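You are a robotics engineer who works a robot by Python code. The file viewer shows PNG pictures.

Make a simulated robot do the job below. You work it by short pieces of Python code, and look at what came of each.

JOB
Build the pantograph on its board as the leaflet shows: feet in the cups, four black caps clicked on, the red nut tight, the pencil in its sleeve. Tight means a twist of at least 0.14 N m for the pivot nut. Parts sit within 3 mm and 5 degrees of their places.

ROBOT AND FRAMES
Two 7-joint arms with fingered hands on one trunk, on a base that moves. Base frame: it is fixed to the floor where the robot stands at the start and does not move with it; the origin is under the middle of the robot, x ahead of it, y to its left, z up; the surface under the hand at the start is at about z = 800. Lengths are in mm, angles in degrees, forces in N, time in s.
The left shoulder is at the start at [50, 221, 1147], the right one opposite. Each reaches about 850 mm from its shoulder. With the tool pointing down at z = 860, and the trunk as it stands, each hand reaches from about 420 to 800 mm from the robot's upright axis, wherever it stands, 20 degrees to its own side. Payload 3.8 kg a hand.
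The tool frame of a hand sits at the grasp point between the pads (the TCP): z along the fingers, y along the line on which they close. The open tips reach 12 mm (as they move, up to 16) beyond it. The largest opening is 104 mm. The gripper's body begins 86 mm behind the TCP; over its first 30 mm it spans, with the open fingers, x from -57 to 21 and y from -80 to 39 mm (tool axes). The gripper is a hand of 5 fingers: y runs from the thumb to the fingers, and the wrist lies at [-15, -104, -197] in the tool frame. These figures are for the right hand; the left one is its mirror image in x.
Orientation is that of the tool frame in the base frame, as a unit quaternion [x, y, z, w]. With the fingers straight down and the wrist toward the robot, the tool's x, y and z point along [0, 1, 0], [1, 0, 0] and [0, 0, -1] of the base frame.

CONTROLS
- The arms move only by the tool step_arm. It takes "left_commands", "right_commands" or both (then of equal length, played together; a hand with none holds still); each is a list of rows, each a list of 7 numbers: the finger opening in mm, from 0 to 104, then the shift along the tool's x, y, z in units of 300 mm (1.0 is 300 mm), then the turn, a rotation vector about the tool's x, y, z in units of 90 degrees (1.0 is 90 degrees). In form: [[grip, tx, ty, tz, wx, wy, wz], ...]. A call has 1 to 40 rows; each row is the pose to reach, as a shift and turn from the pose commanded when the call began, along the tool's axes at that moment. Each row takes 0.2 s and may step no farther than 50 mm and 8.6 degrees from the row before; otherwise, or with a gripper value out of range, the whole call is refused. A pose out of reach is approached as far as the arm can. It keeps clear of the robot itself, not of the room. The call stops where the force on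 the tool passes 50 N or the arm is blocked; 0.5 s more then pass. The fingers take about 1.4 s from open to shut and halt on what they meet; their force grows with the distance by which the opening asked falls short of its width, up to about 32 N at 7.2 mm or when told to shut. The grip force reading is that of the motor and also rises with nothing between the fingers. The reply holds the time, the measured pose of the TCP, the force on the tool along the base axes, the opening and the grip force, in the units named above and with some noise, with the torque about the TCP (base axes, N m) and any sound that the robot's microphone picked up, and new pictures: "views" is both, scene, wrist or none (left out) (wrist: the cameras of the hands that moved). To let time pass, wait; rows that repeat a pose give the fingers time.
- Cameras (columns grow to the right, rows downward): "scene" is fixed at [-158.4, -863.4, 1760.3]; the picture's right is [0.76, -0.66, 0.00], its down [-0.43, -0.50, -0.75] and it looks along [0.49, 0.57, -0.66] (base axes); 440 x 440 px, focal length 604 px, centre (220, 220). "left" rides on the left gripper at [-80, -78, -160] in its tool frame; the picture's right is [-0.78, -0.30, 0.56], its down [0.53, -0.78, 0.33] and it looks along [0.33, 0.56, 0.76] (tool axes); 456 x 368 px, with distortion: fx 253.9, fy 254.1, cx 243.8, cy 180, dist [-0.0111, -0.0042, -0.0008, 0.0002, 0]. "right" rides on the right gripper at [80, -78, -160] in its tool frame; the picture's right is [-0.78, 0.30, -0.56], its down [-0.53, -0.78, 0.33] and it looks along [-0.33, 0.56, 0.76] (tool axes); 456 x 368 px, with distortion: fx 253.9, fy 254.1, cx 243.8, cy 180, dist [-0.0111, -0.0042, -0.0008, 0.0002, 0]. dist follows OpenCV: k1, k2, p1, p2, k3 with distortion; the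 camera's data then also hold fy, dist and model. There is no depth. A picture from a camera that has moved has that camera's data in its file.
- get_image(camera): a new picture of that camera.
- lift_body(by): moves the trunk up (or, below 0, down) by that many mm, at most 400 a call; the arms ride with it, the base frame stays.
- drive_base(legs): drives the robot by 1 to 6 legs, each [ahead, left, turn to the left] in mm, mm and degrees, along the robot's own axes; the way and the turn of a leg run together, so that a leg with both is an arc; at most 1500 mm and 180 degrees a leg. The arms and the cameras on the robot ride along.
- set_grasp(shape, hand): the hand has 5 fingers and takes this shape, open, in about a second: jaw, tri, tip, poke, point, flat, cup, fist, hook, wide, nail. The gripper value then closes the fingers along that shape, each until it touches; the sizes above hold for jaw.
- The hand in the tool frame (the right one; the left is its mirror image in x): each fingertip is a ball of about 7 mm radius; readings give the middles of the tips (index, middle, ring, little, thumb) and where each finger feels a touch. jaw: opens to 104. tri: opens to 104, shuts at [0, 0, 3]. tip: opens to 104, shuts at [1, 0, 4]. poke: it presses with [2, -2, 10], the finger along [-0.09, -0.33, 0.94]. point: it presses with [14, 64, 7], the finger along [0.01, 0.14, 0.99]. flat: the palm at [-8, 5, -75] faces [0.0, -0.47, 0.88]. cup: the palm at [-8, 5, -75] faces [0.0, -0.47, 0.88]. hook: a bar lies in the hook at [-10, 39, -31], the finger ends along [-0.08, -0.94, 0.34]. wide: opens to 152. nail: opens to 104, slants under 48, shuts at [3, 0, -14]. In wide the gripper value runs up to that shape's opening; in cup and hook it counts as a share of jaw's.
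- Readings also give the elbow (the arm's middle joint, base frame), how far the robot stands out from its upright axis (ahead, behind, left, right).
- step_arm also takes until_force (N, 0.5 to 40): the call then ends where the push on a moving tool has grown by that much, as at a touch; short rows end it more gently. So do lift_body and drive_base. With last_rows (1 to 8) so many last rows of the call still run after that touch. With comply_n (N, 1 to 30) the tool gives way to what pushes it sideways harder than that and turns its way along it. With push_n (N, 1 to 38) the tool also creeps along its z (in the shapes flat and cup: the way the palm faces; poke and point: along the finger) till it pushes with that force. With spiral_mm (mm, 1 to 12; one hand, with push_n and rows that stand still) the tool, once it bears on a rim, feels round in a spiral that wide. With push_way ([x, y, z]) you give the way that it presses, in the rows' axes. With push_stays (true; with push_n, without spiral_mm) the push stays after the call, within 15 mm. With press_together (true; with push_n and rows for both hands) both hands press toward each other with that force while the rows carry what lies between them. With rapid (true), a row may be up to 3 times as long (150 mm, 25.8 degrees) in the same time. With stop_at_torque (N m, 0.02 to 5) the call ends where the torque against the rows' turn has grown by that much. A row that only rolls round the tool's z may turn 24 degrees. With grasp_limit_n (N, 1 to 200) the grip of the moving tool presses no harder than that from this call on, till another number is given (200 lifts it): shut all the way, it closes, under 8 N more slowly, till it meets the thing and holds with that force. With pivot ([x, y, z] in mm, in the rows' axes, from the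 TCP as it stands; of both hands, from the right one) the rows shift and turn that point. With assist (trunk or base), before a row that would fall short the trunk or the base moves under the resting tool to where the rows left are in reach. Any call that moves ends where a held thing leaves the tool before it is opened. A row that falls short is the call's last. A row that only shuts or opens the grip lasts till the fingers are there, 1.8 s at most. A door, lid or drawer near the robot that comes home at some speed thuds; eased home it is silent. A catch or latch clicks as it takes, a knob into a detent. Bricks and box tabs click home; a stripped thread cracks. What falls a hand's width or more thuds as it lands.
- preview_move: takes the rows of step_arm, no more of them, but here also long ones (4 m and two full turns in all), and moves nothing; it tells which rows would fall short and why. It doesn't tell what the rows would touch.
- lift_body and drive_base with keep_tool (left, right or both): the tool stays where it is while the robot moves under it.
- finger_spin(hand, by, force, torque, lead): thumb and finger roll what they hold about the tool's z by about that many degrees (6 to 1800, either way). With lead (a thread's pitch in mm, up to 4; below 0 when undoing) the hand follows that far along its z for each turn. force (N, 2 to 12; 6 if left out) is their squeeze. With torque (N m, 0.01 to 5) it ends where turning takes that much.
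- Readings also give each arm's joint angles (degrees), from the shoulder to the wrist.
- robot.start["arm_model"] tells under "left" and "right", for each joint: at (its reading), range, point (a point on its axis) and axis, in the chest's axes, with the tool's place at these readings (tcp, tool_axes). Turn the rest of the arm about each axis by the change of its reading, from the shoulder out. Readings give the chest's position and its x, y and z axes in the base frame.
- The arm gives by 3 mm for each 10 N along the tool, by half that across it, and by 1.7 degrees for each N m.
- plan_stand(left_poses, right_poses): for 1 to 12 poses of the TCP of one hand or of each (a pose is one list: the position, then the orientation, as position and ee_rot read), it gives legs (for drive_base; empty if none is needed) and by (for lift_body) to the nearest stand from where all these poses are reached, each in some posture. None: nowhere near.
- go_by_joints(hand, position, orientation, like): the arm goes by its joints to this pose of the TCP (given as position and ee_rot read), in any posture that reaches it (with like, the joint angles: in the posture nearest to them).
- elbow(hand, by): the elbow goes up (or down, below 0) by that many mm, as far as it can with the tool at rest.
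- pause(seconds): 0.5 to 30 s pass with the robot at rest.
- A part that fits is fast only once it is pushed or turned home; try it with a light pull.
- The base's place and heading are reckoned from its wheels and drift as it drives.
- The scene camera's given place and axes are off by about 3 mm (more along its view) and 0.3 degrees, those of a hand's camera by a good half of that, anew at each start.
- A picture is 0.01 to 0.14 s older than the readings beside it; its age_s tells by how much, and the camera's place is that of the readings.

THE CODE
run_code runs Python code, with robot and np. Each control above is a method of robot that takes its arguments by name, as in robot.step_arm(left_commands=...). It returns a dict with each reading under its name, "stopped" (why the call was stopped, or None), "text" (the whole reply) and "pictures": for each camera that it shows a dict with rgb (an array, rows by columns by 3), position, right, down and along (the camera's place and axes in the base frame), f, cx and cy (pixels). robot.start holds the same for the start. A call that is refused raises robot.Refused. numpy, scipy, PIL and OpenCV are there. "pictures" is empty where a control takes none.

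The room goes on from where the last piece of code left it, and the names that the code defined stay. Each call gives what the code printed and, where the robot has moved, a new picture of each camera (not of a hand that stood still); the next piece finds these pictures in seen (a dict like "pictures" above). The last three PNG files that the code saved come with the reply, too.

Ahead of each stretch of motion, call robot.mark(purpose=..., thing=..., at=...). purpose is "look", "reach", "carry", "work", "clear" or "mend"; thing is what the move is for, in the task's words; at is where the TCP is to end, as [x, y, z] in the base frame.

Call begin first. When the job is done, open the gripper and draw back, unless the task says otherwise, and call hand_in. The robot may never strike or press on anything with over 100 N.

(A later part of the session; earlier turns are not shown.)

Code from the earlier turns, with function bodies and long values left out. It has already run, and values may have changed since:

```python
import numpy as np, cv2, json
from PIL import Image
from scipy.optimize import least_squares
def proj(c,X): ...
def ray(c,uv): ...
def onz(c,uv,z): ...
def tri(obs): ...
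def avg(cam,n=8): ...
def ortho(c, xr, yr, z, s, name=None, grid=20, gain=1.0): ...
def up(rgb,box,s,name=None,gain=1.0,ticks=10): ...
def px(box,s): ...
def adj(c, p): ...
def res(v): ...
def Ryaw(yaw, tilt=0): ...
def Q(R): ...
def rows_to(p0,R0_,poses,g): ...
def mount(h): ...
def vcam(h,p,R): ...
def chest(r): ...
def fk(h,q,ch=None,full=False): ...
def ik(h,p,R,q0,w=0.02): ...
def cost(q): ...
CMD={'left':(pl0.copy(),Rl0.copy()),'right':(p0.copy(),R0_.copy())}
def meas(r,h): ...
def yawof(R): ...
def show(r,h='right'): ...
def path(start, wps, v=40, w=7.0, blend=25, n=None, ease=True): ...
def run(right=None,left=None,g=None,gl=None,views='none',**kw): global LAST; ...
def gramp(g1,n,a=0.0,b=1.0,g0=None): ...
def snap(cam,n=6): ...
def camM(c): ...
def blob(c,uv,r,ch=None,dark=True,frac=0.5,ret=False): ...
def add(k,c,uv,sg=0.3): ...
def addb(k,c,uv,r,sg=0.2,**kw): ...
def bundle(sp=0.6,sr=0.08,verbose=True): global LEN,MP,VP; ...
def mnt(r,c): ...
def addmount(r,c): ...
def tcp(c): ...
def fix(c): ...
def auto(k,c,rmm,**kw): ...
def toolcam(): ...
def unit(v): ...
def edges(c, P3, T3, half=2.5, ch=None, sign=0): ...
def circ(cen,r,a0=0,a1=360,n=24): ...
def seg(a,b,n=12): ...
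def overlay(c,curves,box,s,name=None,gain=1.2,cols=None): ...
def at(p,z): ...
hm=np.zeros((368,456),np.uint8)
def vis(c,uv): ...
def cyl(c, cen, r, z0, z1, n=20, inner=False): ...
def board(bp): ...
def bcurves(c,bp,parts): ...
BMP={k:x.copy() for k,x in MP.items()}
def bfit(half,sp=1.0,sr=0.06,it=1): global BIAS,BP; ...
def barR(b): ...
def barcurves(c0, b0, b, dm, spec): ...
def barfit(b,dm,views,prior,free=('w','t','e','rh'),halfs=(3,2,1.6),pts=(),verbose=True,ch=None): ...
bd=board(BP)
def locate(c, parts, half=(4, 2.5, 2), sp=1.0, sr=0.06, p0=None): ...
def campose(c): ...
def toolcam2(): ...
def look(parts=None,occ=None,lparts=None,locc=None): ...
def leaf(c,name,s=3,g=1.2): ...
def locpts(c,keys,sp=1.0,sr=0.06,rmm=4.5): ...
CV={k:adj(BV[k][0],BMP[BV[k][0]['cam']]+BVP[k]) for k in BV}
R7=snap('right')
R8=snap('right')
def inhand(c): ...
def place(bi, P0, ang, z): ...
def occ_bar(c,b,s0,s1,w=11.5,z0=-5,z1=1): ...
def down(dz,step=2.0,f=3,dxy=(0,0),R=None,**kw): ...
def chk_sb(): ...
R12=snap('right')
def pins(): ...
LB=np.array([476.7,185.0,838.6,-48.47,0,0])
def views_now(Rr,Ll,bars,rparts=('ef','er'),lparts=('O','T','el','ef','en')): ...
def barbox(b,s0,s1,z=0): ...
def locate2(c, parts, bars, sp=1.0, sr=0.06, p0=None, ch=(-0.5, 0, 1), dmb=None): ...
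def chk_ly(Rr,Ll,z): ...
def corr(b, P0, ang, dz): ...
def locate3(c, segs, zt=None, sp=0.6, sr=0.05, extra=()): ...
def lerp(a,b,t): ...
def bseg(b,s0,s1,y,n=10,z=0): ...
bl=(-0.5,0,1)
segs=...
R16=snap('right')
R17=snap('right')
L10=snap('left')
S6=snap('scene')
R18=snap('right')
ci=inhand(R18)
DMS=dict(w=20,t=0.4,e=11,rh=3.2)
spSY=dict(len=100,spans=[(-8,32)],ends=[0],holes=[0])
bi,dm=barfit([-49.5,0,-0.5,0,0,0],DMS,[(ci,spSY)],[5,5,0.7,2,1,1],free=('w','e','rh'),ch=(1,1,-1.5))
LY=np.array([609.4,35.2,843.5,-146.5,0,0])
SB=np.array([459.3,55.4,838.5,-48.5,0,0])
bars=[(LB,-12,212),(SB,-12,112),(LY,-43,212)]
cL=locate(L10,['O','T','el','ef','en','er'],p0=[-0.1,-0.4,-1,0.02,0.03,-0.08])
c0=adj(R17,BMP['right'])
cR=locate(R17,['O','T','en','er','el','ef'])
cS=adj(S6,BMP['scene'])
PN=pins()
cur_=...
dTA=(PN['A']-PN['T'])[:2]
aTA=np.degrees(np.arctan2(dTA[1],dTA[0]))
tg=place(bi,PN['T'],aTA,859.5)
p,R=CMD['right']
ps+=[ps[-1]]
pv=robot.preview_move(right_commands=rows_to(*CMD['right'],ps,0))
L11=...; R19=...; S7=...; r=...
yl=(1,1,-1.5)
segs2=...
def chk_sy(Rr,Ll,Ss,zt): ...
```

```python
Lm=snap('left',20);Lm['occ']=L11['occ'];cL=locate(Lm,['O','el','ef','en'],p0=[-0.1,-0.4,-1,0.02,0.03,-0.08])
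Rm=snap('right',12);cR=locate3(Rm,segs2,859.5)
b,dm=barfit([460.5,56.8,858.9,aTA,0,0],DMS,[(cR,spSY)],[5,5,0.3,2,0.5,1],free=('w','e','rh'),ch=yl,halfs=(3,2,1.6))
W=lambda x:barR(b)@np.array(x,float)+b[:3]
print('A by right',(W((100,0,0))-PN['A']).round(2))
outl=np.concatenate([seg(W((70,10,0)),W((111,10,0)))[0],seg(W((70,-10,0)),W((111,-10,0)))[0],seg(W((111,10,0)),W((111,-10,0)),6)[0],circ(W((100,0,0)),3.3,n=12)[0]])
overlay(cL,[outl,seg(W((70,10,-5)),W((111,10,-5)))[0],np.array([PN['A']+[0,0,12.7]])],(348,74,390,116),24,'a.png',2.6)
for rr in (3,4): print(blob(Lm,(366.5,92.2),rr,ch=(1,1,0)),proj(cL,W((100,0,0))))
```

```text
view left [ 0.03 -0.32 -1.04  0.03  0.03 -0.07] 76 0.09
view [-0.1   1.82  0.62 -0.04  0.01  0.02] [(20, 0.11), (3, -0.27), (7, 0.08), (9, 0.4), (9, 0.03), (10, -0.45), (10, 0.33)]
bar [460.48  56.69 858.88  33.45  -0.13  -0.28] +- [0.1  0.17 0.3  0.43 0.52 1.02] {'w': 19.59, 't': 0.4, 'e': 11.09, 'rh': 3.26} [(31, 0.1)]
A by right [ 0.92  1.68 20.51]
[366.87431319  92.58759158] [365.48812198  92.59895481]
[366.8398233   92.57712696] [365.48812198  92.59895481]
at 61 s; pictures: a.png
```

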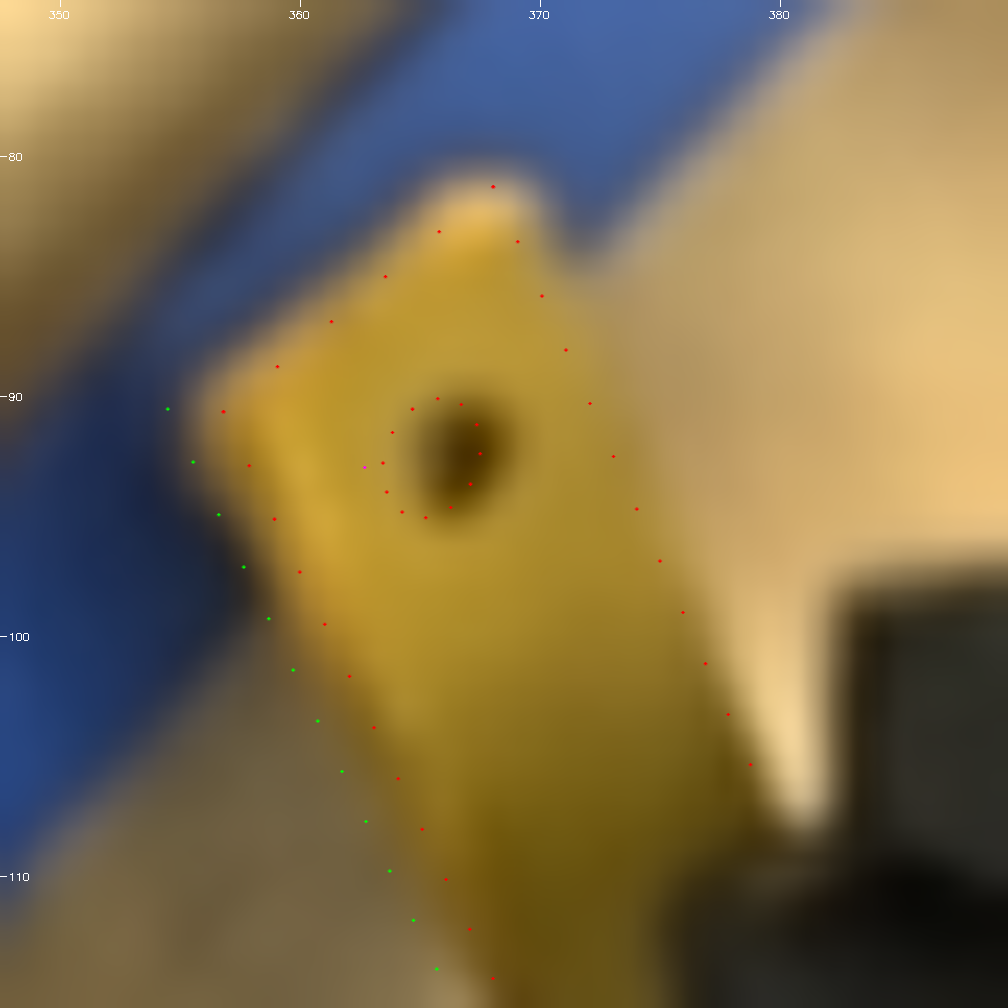

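```python
p,R=CMD['right'];tg=(p+[-1.4,-0.7,-1.7],R)
r=run([tg,tg,tg]);show(r)
R20=snap('right',12);addmount(r,R20);L12=snap('left',12);S8=snap('scene')
b,eT,eA=chk_sy(R20,L12,S8,857.8)
```

```text
t 61.5 stopped None | right [499.2  81.3 857.3] yaw 122.27 z [-0.001  0.002 -1.   ] F [0.4, -0.9, 0.1] T [0.03, 0.0, 0.0] w 15.6 gf 15.3
   cmd [499.3  82.4 857.8] 122.01 tips [[7.8, 13.2, 4.3], [-8.9, 14.1, 3.4], [-24.5, -5.6, -66.2], [-37.4, -4.6, -70.5], [0.5, -16.0, 2.1]] q [79.3, 6.6, -74.5, 58.0, 103.2, -80.9, -76.2]
   > left_mean force: [0.08, -0.14, -0.54]
   > right_mean force: [-0.28, 0.31, -0.04]
   > right_touch: [[8.2, 9.2, 4.0], [-9.0, 8.8, 3.4], -, -, [-0.7, -10.5, 2.1]]
   > right joints allow a turn about the tool's z of: [210.0, -30.0]
view [-0.25  1.48  0.8  -0.02 -0.    0.01] [(20, 0.1), (3, -0.33), (6, 0.18), (9, 0.2), (9, 0.17), (10, -0.37), (10, 0.3)]
TCP [500.27  82.95 857.5 ] 122.17 [-0.0005  0.0005 -1.    ]
view left [-0.02 -0.28 -1.02  0.03  0.03 -0.07] 76 0.1
hole T [ 0.1   0.03 18.6 ] hole A [-1.23 -2.12 18.2 ]
bar [458.94  55.53 856.47  33.61  -0.06  -5.54] +- [0.13 0.33 0.68 0.27 0.5  1.4 ] {'w': 20.52, 't': 0.4, 'e': 11.42, 'rh': 3.46} [(31, 0.11), (15, 0.39), (2, 1.71)]
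T [ 0.51 -0.67 12.99] A [-0.51  0.34 13.  ]
at 62 s; pictures: scene, b.png, a.png, c.png
```

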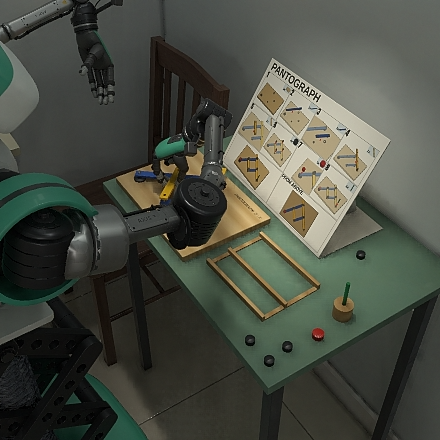

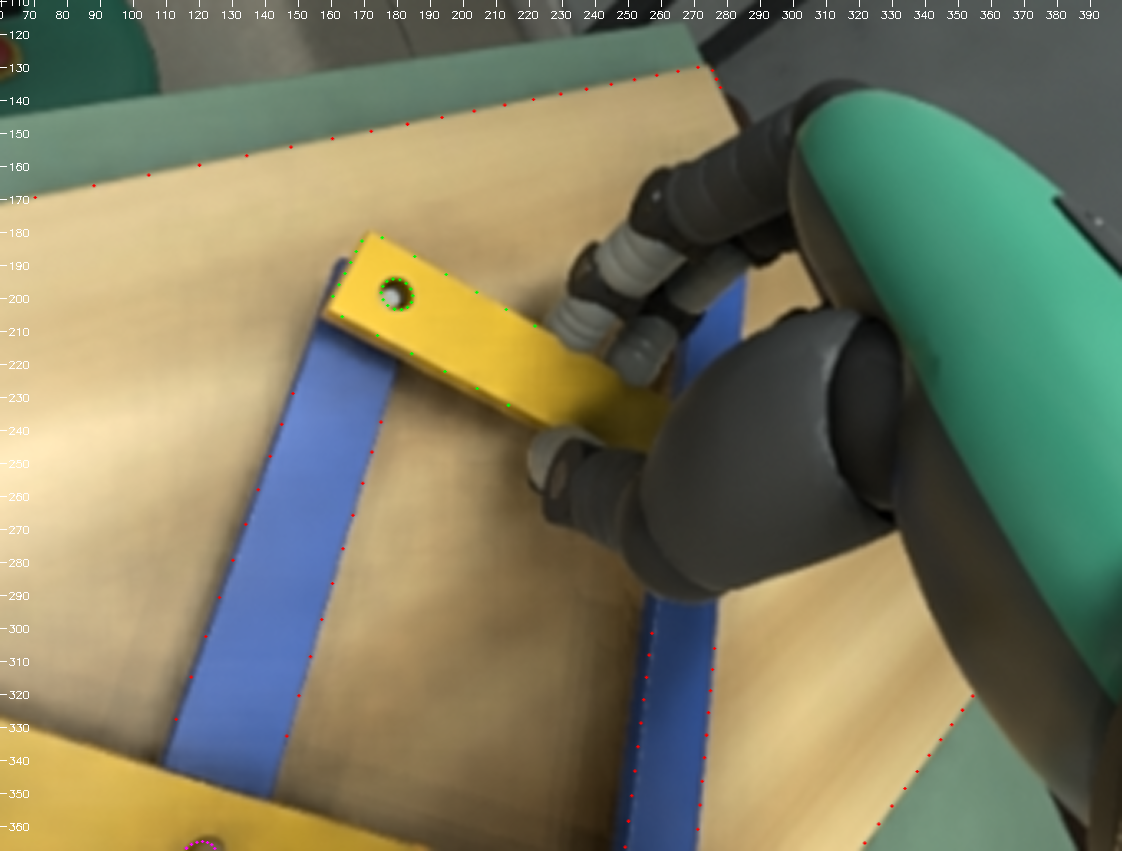

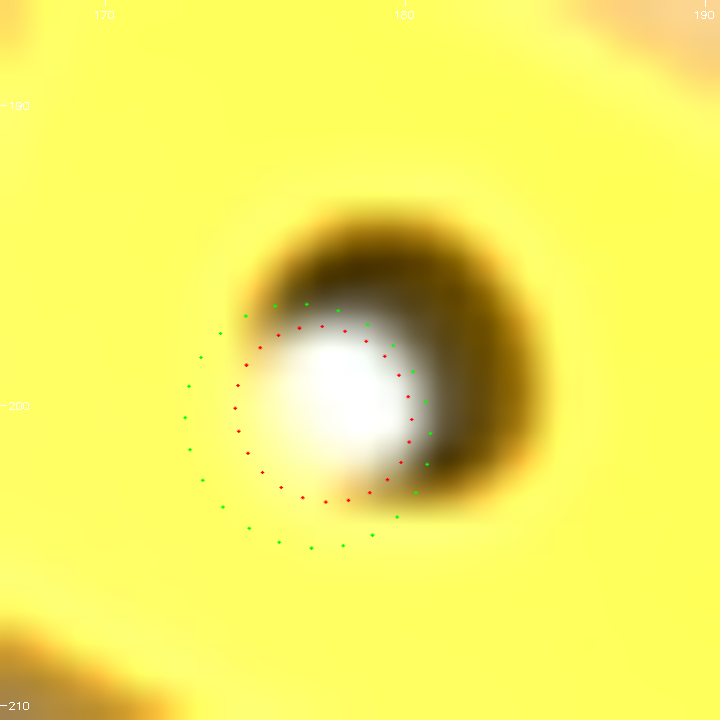

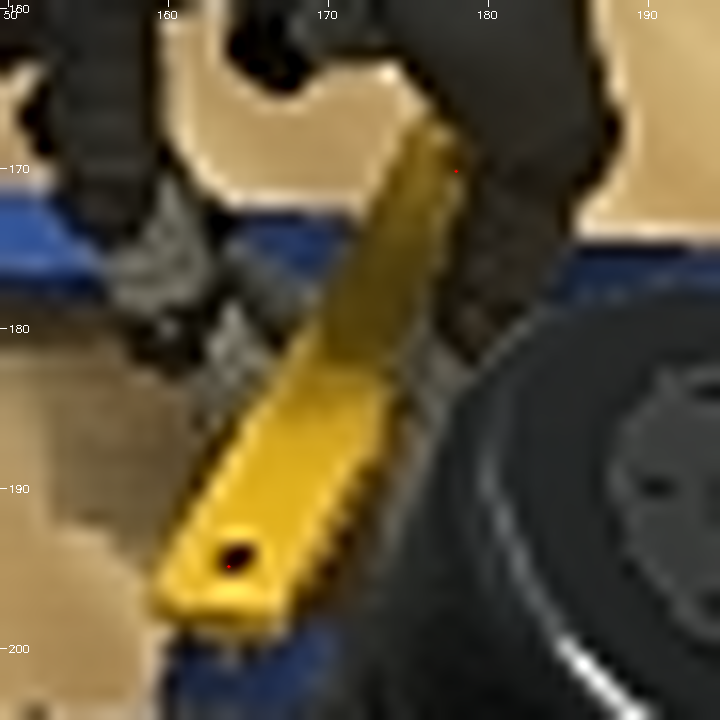

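```python
p,R=CMD['right'];q=p+[0.15,0.15,0]
ps=[(q+[0,0,-z],R) for z in (0.8,1.8,3,4.5,6,8,10,12,14,16,18)]
r=run(ps,until_force=4)
if r['stopped']: CMD['right']=(at(q,r['right_position'][2]),R)
show(r)
R21=snap('right');addmount(r,R21);L13=snap('left')
up(R21['rgb'],(90,130,360,368),4,'a.png',1.1);up(L13['rgb'],(340,0,456,170),6,'b.png',1.6);
```

```text
t 64.3 stopped stopped in row 11 (right hand): the force on the tool changed by as much as was asked; the commanded pose now lies on the row's line, as far along as the tool got | right [500.  82. 844.] yaw 122.16 z [-0.001  0.002 -1.   ] F [0.1, 1.2, 0.3] T [0.0, -0.03, -0.06] w 15.1 gf 15.2
   cmd [499.5  82.6 844. ] 122.01 tips [[8.6, 13.0, 3.8], [-8.9, 13.2, 3.2], [-24.5, -5.6, -66.2], [-37.4, -4.6, -70.5], [-0.4, -17.1, 2.8]] q [78.1, 6.2, -74.5, 57.0, 102.4, -80.2, -77.2]
   > right_touch: [[8.8, 8.2, 3.5], [-8.7, 8.5, 3.8], -, -, [-0.4, -12.6, 3.4]]
   > right joints allow a turn about the tool's z of: [210.0, -30.0]
   > stopped in row 11 (right hand): the force on the tool changed by as much as was asked; the commanded pose now lies on the row's line, as far along as the tool got
at 64 s; pictures: scene, right, a.png, b.png
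```

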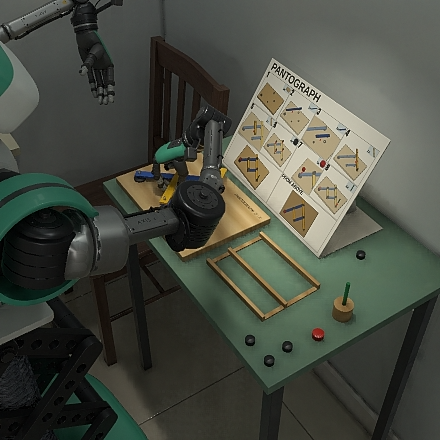

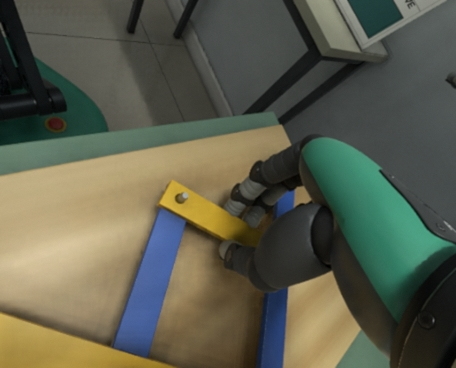

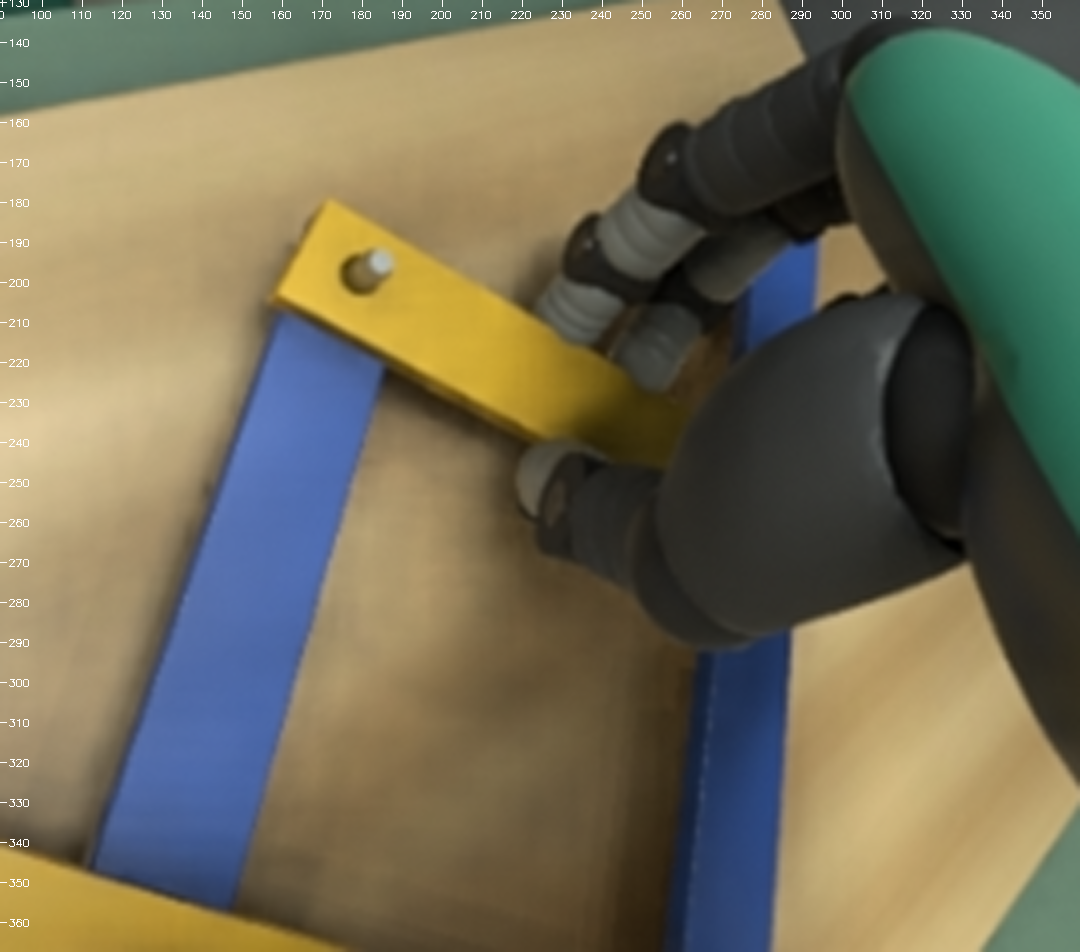

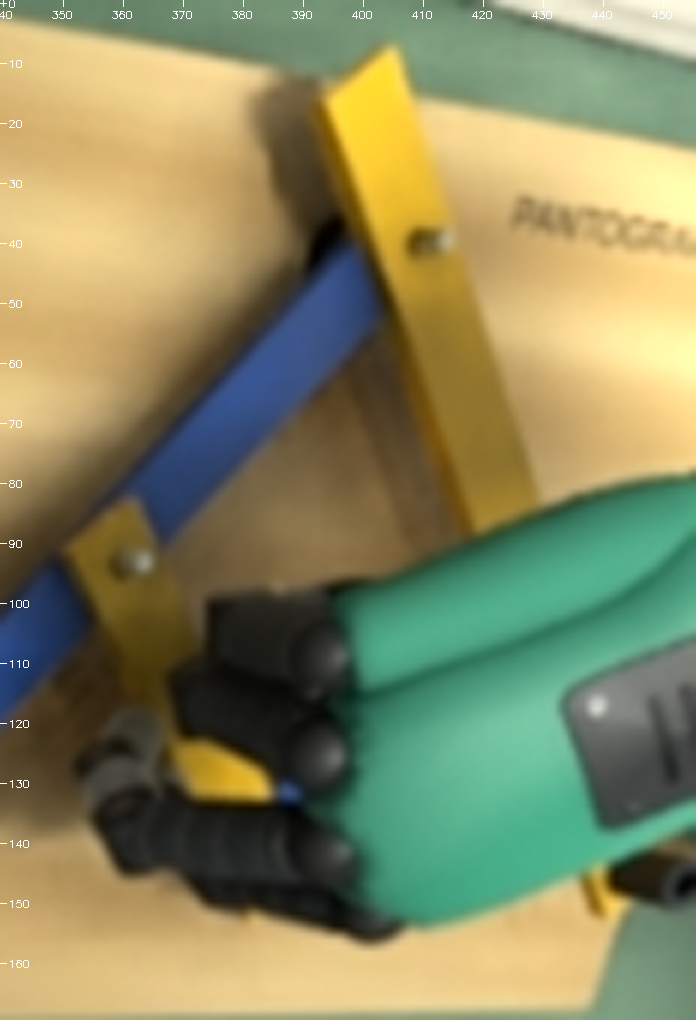

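```python
c0=adj(R17,BMP['right']);cR17=locate(R17,['O','T','en','er','el','ef'])
cR12=locate(R12,['T','B','C','ef','en','er']);cR8=locate(R8,['T','C','en','er']);cR7=locate(R7,['T','C','en','er'])
Sx=snap('scene',12);cS=adj(Sx,BMP['scene']);cR0=CV['R0'];cR16=locate3(R16,segs,844.6)
im=overlay(cR17,[np.array([at(bd['nr'],z) for z in (820.3,802.3,800.3,798.3)])],(170,110,210,145),14,'c.png',1.4)
def cylfit(views,x0,prior=(5,5,1,2,3),halfs=(3,2,1.5),ch=None,n=32,sg=0.4):
    # x0: x,y,z0,r,h
    x=np.array(x0,float);xp=x.copy()
    for h in halfs:
        M=[]
        for c in views:
            P3,T3=cyl(c,x[:2],x[3],x[2],x[2]+x[4],n);uv,nn,g=edges(c,P3,T3,h,ch=ch);c2={k:v for k,v in c.items() if k!='occ'};M.append((uv,nn,vis(c2,uv)&(g>3)))
        xs=x.copy()
        def f(v,sep=False):
            r=[]
            for c,(uv,nn,ok) in zip(views,M):
                P3,_=cyl(c,xs[:2],xs[3],0,1,n);e=(P3[:,:2]-xs[:2])/xs[3];Pq=np.c_[v[:2]+v[3]*e,v[2]+P3[:,2]*v[4]]
                r.append((((proj(c,Pq)-uv)*nn).sum(1)/sg)[ok])
            return r if sep else np.concatenate(r+[(v-xp)/np.array(prior)])
        x=least_squares(f,x,loss='soft_l1').x
    print('cyl',x.round(2),[(len(r),round(float(np.median(abs(r)))*sg,2) if len(r) else 0) for r in f(x,True)]);return x
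CAP={}
CAP[1]=cylfit([cR7,cR8,cR12,cR0,cS],[353,-358,801.5,9,13])
CAP[2]=cylfit([cR7,cR8,cR0,cS],[348,-415.8,801.5,9,13])
CAP[3]=cylfit([cR0,cS],[397,-415.4,801.5,9,13]);CAP[4]=cylfit([cR0,cS],[698.4,-346.6,801.5,9,13])
NUT=cylfit([cR0,cS,cR16],[461.7,-435.1,801.5,11,16],ch=(-0.3,1,0))
x=CAP[1];im1=overlay(cR8,[cyl(cR8,x,x[3],x[2],x[2]+x[4],40)[0],circ(at(x,x[2]+x[4]),x[3])[0]],(50,228,112,285),9,None,1.8)
im2=overlay(cR12,[cyl(cR12,x,x[3],x[2],x[2]+x[4],40)[0]],(0,311,62,368),9,None,1.8);Image.fromarray(np.hstack([im1,im2])).save('a.png')
overlay(cS,[cyl(cS,x,x[3],x[2],x[2]+x[4],20)[0] for x in (CAP[1],CAP[2],CAP[3],NUT)],(238,275,365,372),9,'b.png',1.5);
```

```text
view right [ 1.14  0.96 -0.17  0.04 -0.    0.11] 84 0.09
view right [ 0.71 -0.23  1.11  0.05  0.01  0.01] 82 0.1
view right [ 0.09  0.57  0.78 -0.05 -0.04  0.01] 68 0.09
view right [ 0.25 -0.11  1.45 -0.03 -0.04  0.01] 65 0.08
view [-0.71  0.02  0.17  0.01 -0.02  0.01] [(3, -0.01), (14, -0.01), (0, nan), (0, nan), (0, nan), (10, 0.05), (9, 0.2), (7, -0.25), (7, -0.55)]
cyl [ 353.85 -357.13  801.86    9.87   10.26] [(32, 0.6), (32, 0.58), (18, 0.3), (32, 0.76), (32, 0.11)]
cyl [ 348.08 -415.73  802.84    9.88   10.42] [(8, 0.65), (6, 0.65), (32, 0.2), (32, 0.1)]
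cyl [ 396.75 -415.58  802.68    9.59   11.19] [(32, 0.09), (32, 0.1)]
cyl [ 698.3  -346.76  801.77    9.25   11.18] [(32, 0.09), (32, 0.1)]
cyl [ 461.92 -434.93  800.89   10.54   16.27] [(32, 0.19), (32, 0.29), (31, 0.1)]
at 64 s; pictures: c.png, a.png, b.png
```

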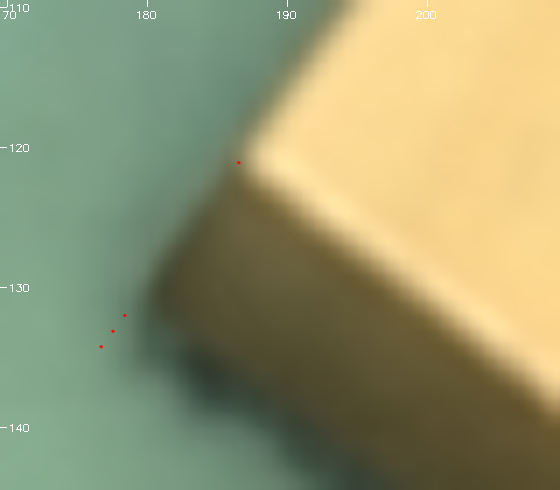

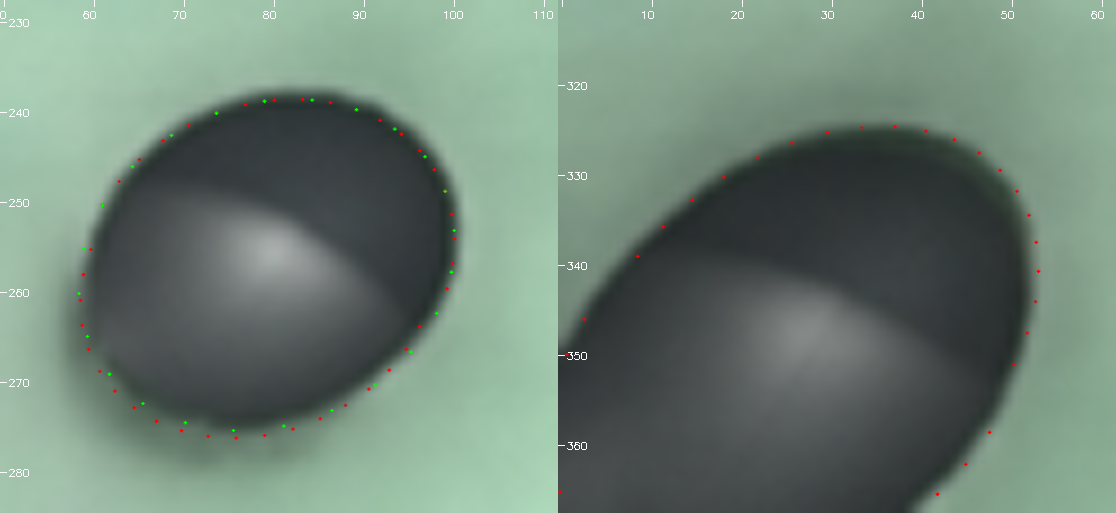

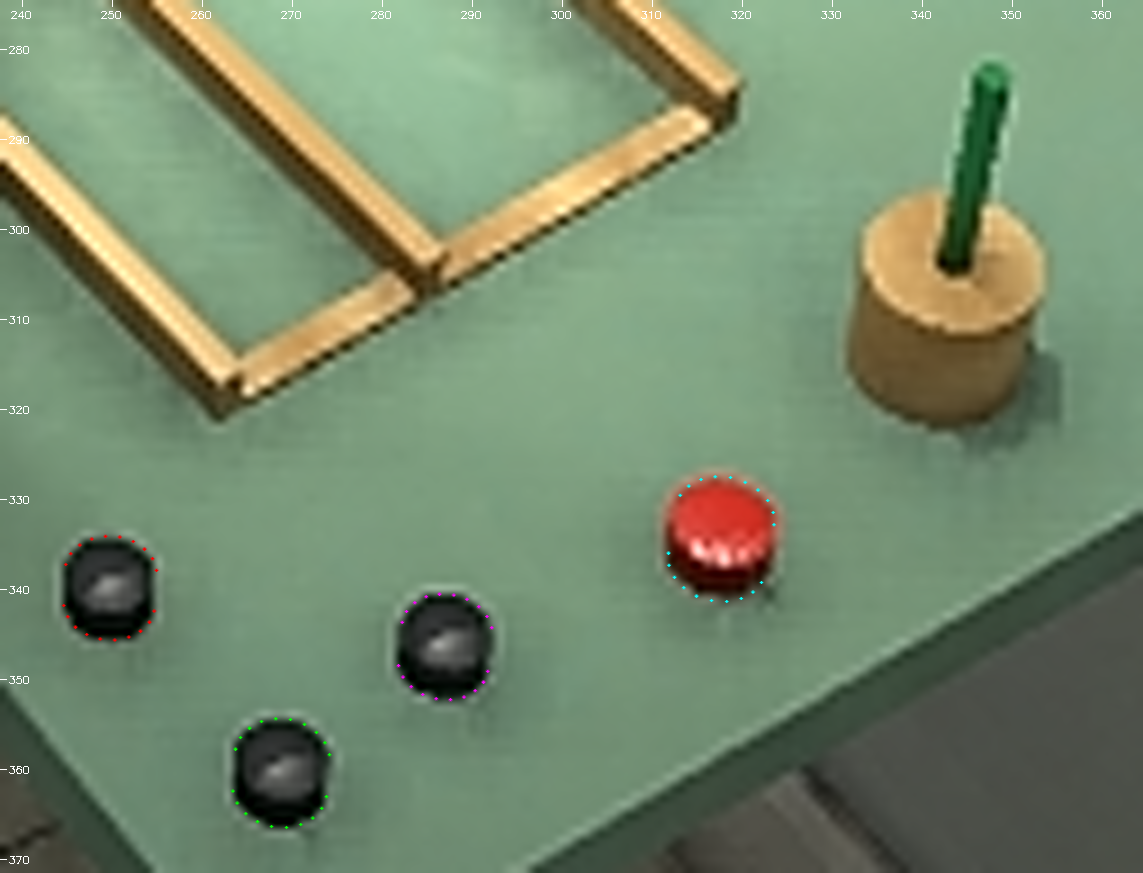

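```python
p,R=CMD['right']
YC=115
gp=(np.array([353.6,-357.4,824.0]),Ryaw(YC))
ps=path(CMD['right'],[(at(p,895),R),(at(gp[0],885),gp[1]),gp],v=36,w=7,blend=24);ps+=[ps[-1]]
print(len(ps),[(p.round().tolist(),round(yawof(R))) for p,R in ps])
ex=[(at(gp[0],812),gp[1]),(at(gp[0],890),gp[1]),((543,110,890),gp[1]),((543,110,850),gp[1]),((543,110,890),gp[1]),((348,-416,890),gp[1]),((348,-416,812),gp[1]),((397,-416,890),gp[1]),((397,-416,812),gp[1]),((397,-416,890),gp[1]),((609,35,890),gp[1]),((609,35,850),gp[1])]
pv=robot.preview_move(right_commands=rows_to(*CMD['right'],ps+ex,32));print(pv['text'])
if 'fall short' not in pv['text']:
    robot.mark(purpose='clear',thing='short yellow bar',at=[p[0],p[1],890])
    r=run([(p,R)],g=33)
    robot.mark(purpose='reach',thing='black cap',at=[353.6,-357.4,813.5])
    r=run(ps);show(r);print(r['right_elbow'])
    R22=snap('right');addmount(r,R22);print(campose(adj(R22,BMP['right']))[0])
    c=adj(R22,BMP['right']);x=CAP[1];overlay(c,[cyl(c,x,x[3],x[2],x[2]+x[4],40)[0]],(180,180,280,280),9,'a.png',1.6)
    L14=snap('left');up(L14['rgb'],(280,0,456,170),6,'b.png',1.5);S9=snap('scene');up(S9['rgb'],(120,150,250,245),8,'c.png',1.4);
```

```text
19 [([499.0, 83.0, 856.0], 122), ([498.0, 80.0, 883.0], 122), ([491.0, 57.0, 894.0], 122), ([480.0, 23.0, 894.0], 121), ([469.0, -11.0, 893.0], 121), ([457.0, -44.0, 892.0], 120), ([446.0, -78.0, 891.0], 119), ([435.0, -112.0, 891.0], 119), ([424.0, -146.0, 890.0], 118), ([413.0, -179.0, 889.0], 118), ([401.0, -213.0, 888.0], 117), ([390.0, -247.0, 888.0], 117), ([379.0, -280.0, 887.0], 116), ([368.0, -314.0, 886.0], 116), ([358.0, -345.0, 883.0], 115), ([354.0, -357.0, 860.0], 115), ([354.0, -357.0, 833.0], 115), ([354.0, -357.0, 824.0], 115), ([354.0, -357.0, 824.0], 115)]
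right hand would fall short: row 30, 31 (row 30: the arm is stretched; short by 34.0 mm and 0.0 degrees; the last pose is in reach with the trunk moved by -50.0 mm; with assist the robot looks for a place from which the rows are in reach)
right fingertips at the last pose, as now bent (base frame): [[596.0, 42.0, 847.0], [612.0, 50.0, 848.0], [634.0, 40.0, 916.0], [645.0, 45.0, 922.0], [617.0, 19.0, 848.0]]
at 64 s; pictures: scene
```

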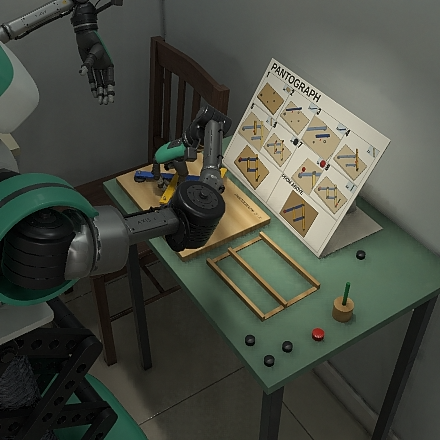

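```python
robot.mark(purpose='clear',thing='short yellow bar',at=[p[0],p[1],890])
r=run([(p,R)],g=33)
robot.mark(purpose='reach',thing='black cap',at=[353.6,-357.4,813.5])
r=run(ps);show(r);print(r['right_elbow'])
R22=snap('right');addmount(r,R22);print(campose(adj(R22,BMP['right']))[0])
c=adj(R22,BMP['right']);x=CAP[1];overlay(c,[cyl(c,x,x[3],x[2],x[2]+x[4],40)[0]],(180,180,280,280),9,'a.png',1.6)
L14=snap('left');up(L14['rgb'],(280,0,456,170),6,'b.png',1.5);S9=snap('scene');up(S9['rgb'],(120,150,250,245),8,'c.png',1.4);
```

```text
t 70.2 stopped None | right [ 352.1 -358.4  825.8] yaw 115.07 z [ 0.001  0.004 -1.   ] F [-0.1, 0.3, -0.4] T [0.01, -0.01, 0.02] w 32.9 gf 0.0
   cmd [ 353.6 -357.4  824. ] 115.00 tips [[8.2, 23.9, 3.3], [-9.2, 22.7, 4.3], [-24.6, -7.4, -55.0], [-36.8, -7.5, -61.6], [-0.4, -25.2, 3.2]] q [54.6, 83.7, -64.3, 100.2, 119.5, -82.0, -106.8]
   > right joints allow a turn about the tool's z of: [80.0, -100.0]
[97.2, -508.8, 1118.0]
[ 352.33308715 -358.59039517  823.15040374]
at 70 s; pictures: scene, right, a.png, b.png, c.png
```

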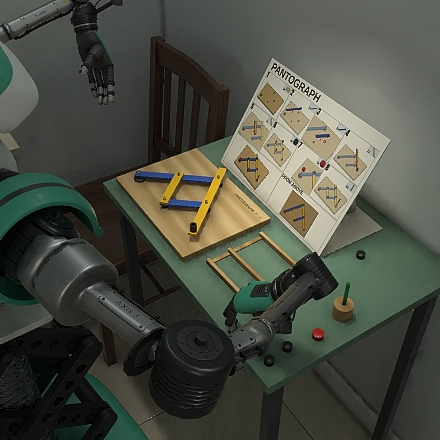

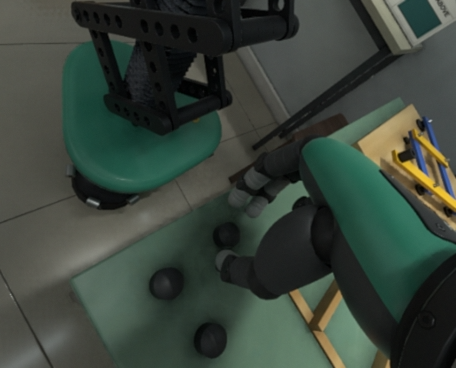

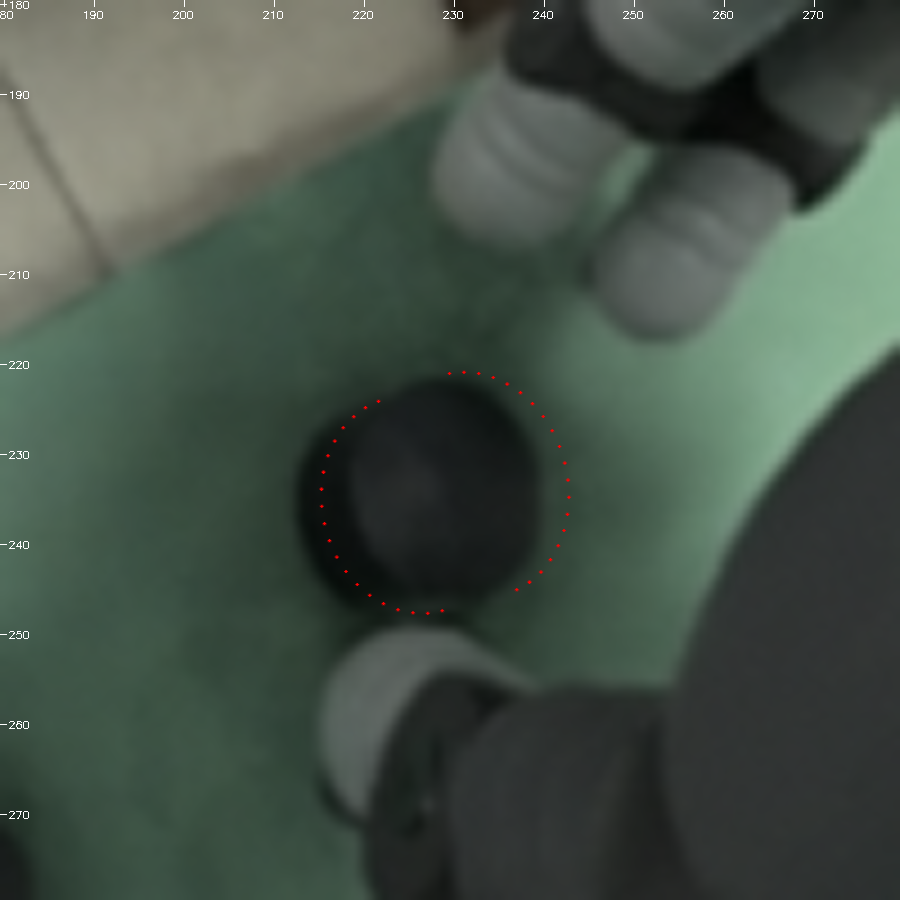

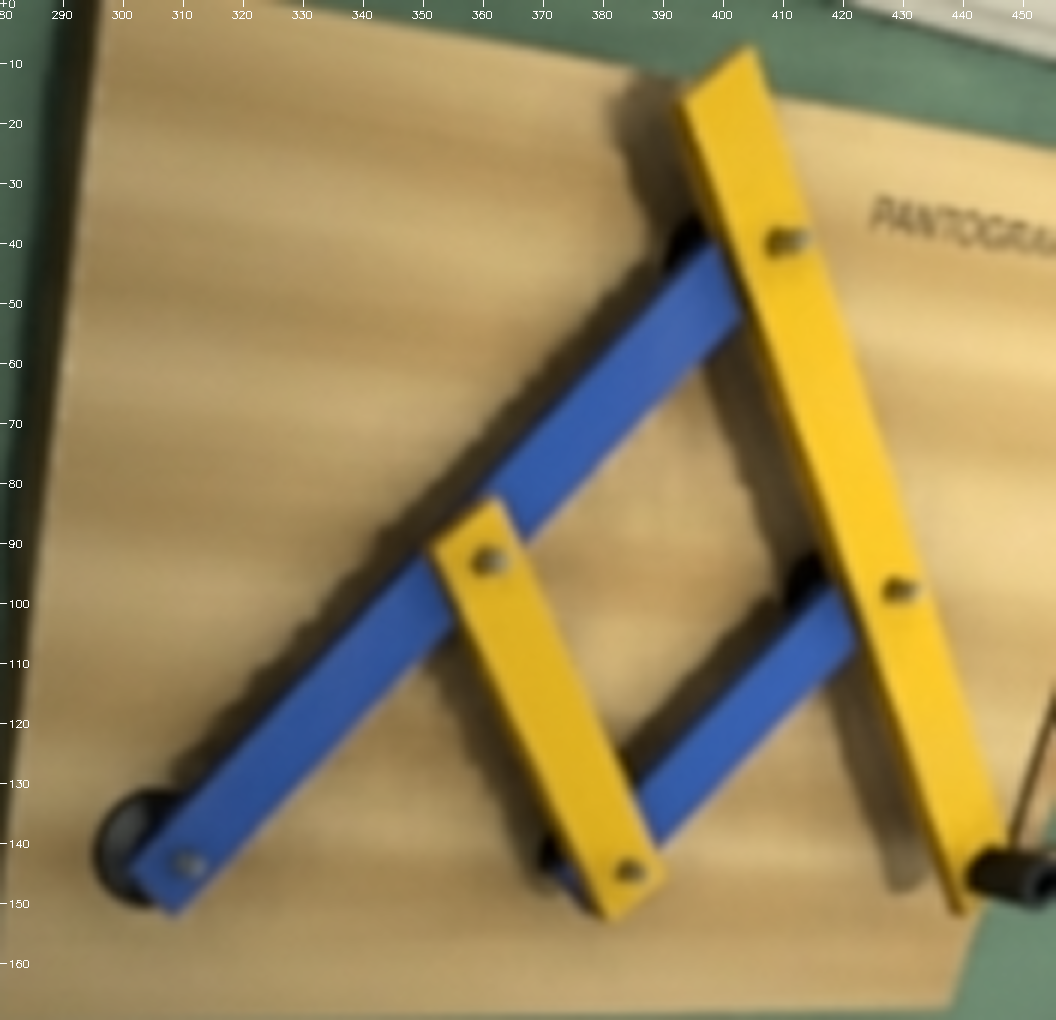

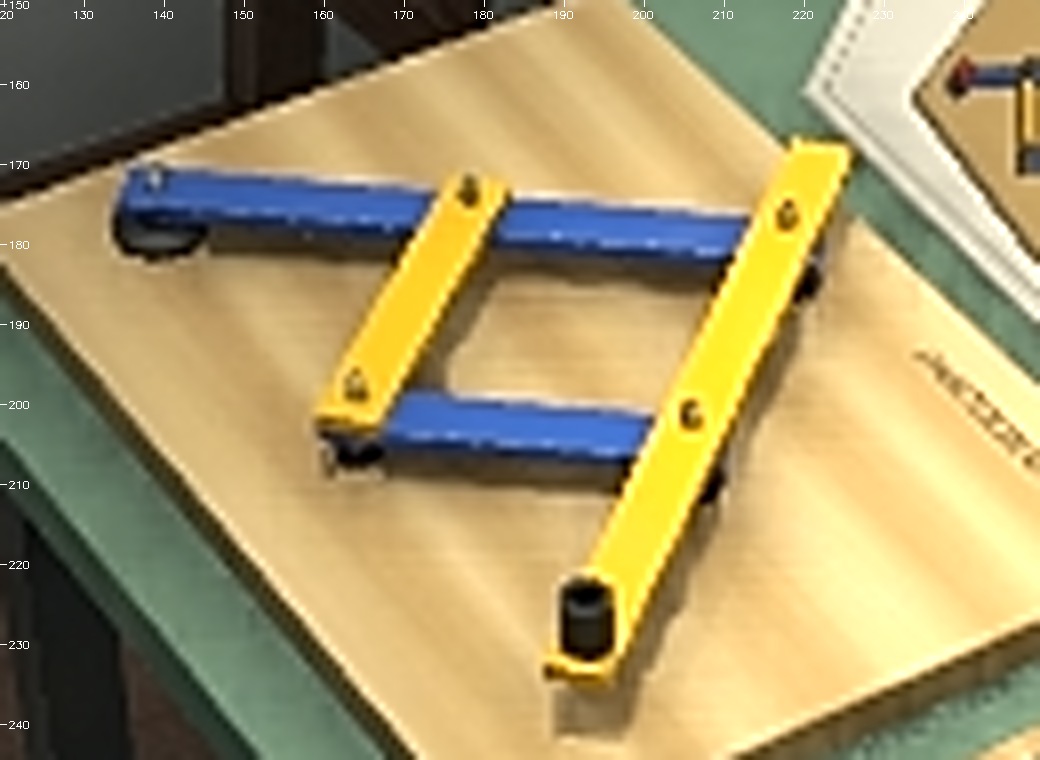

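```python
def capfit(Rr,x0,r=9.7,h=11.5,z0=802.5,draw=True):
    c=adj(Rr,BMP['right']);c={**c};save=hm.copy()
    hm[:]=0;cv2.fillPoly(hm,[np.array([(226,205),(232,180),(250,155),(300,130),(335,132),(456,235),(456,368),(355,368),(328,278),(295,287),(265,298),(222,272),(212,252),(225,246),(250,250),(255,221)])],1)
    x=cylfit([c],[x0[0],x0[1],z0,r,h],prior=(6,6,0.3,0.5,1.5),halfs=(4,3,2,1.5));hm[:]=save
    p,R=campose(c);e=x[:2]-p[:2];print('TCP',p.round(2),'offset',e.round(2),'in tool',(R.T@np.r_[e,0]).round(2))
    if draw: overlay(c,[cyl(c,x,x[3],x[2],x[2]+x[4],40)[0]],(190,190,270,270),9,'a.png',1.8)
    return x,e
x,e=capfit(R22,(351.8,-358.6))
c=adj(R22,BMP['right'])
for k in (2,3): 
    xx=cylfit([c],[CAP[k][0]-1.5,CAP[k][1]-1,802.5,9.7,11.5],prior=(6,6,0.3,0.5,1.5),halfs=(4,3,2,1.5));print(k,(xx[:2]-x[:2]).round(2),(CAP[k][:2]-CAP[1][:2]).round(2));CAP[str(k)]=xx
CAP['1']=x
```

```text
cyl [ 352.42 -360.06  802.5     9.69   10.55] [(29, 0.1)]
TCP [ 352.33 -358.59  823.15] offset [ 0.08 -1.47] in tool [ 0.55 -1.36 -0.01]
cyl [ 347.66 -417.24  802.5     9.75   11.05] [(32, 0.11)]
2 [ -4.76 -57.19] [ -5.77 -58.59]
cyl [ 395.94 -416.91  802.5     9.74   10.52] [(32, 0.01)]
3 [ 43.52 -56.85] [ 42.9  -58.45]
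at 70 s; pictures: a.png
```

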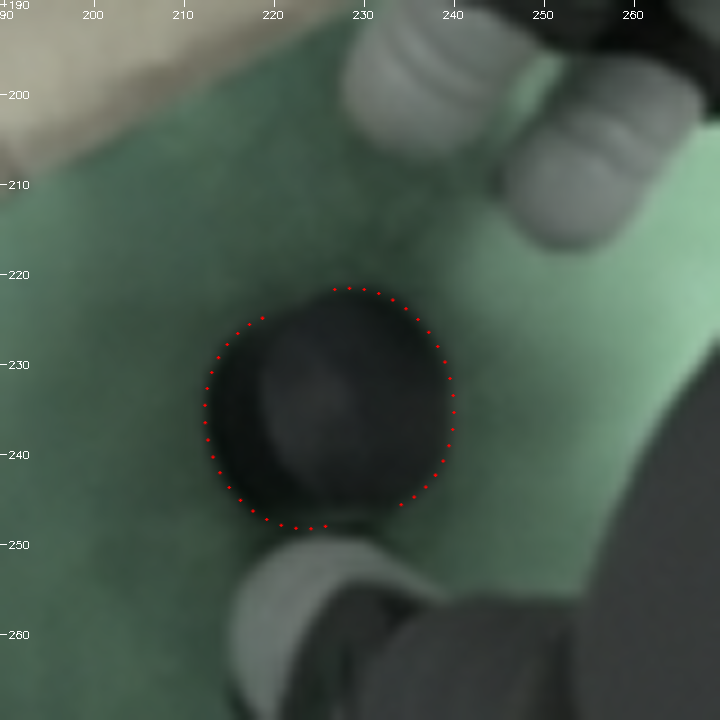

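```python
r=down(14,2.0,2,(0.2,-0.8));show(r)
R23=snap('right');addmount(r,R23);zt=(r['right_position'][2]+campose(adj(R23,BMP['right']))[0][2])/2;print('touch z',zt)
p,R=CMD['right'];CMD['right']=(at(p,zt),R)
r=run([(at(p,zt+0.7),R)]*2,g=[33,0],grasp_limit_n=16);show(r)
R24=snap('right');addmount(r,R24);print(campose(adj(R24,BMP['right']))[0])
up(R24['rgb'],(190,180,290,280),9,'a.png',2.0);
```

```text
t 72.4 stopped stopped in row 7 (right hand): the force on the tool changed by as much as was asked; the commanded pose now lies on the row's line, as far along as the tool got | right [ 354. -360.  812.] yaw 115.07 z [ 0.002  0.002 -1.   ] F [-0.3, -0.1, 0.8] T [-0.02, 0.0, 0.05] w 33.7 gf 0.1
   cmd [ 353.8 -358.2  812. ] 115.00 tips [[9.3, 24.0, 3.7], [-9.2, 22.7, 4.3], [-24.6, -7.4, -55.0], [-36.8, -7.5, -61.6], [-0.3, -24.5, 2.4]] q [53.7, 82.6, -64.7, 98.8, 118.8, -81.1, -107.8]
   > right_touch: [-, -, -, -, [4.2, -27.9, 11.4]]
   > right joints allow a turn about the tool's z of: [80.0, -100.0]
   > stopped in row 7 (right hand): the force on the tool changed by as much as was asked; the commanded pose now lies on the row's line, as far along as the tool got
touch z 811.7902202624596
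t 74.2 stopped None | right [ 354.7 -358.6  813.3] yaw 115.18 z [ 0.003  0.005 -1.   ] F [0.2, 1.4, -0.3] T [0.03, -0.01, 0.02] w 12.4 gf 16.4
   cmd [ 353.8 -358.2  812.5] 115.00 tips [[7.8, 12.7, 3.9], [-9.3, 13.4, 3.9], [-24.9, -7.5, -60.7], [-35.5, -7.5, -65.9], [0.1, -13.3, 2.9]] q [53.7, 82.6, -64.6, 98.8, 118.9, -81.2, -107.7]
   > right_touch: [[6.1, 9.1, 4.3], [-7.7, 9.4, 4.7], -, -, [0.1, -8.4, 3.0]]
   > right joints allow a turn about the tool's z of: [80.0, -100.0]
[ 354.56200669 -359.37111454  812.83158808]
at 74 s; pictures: scene, right, a.png
```

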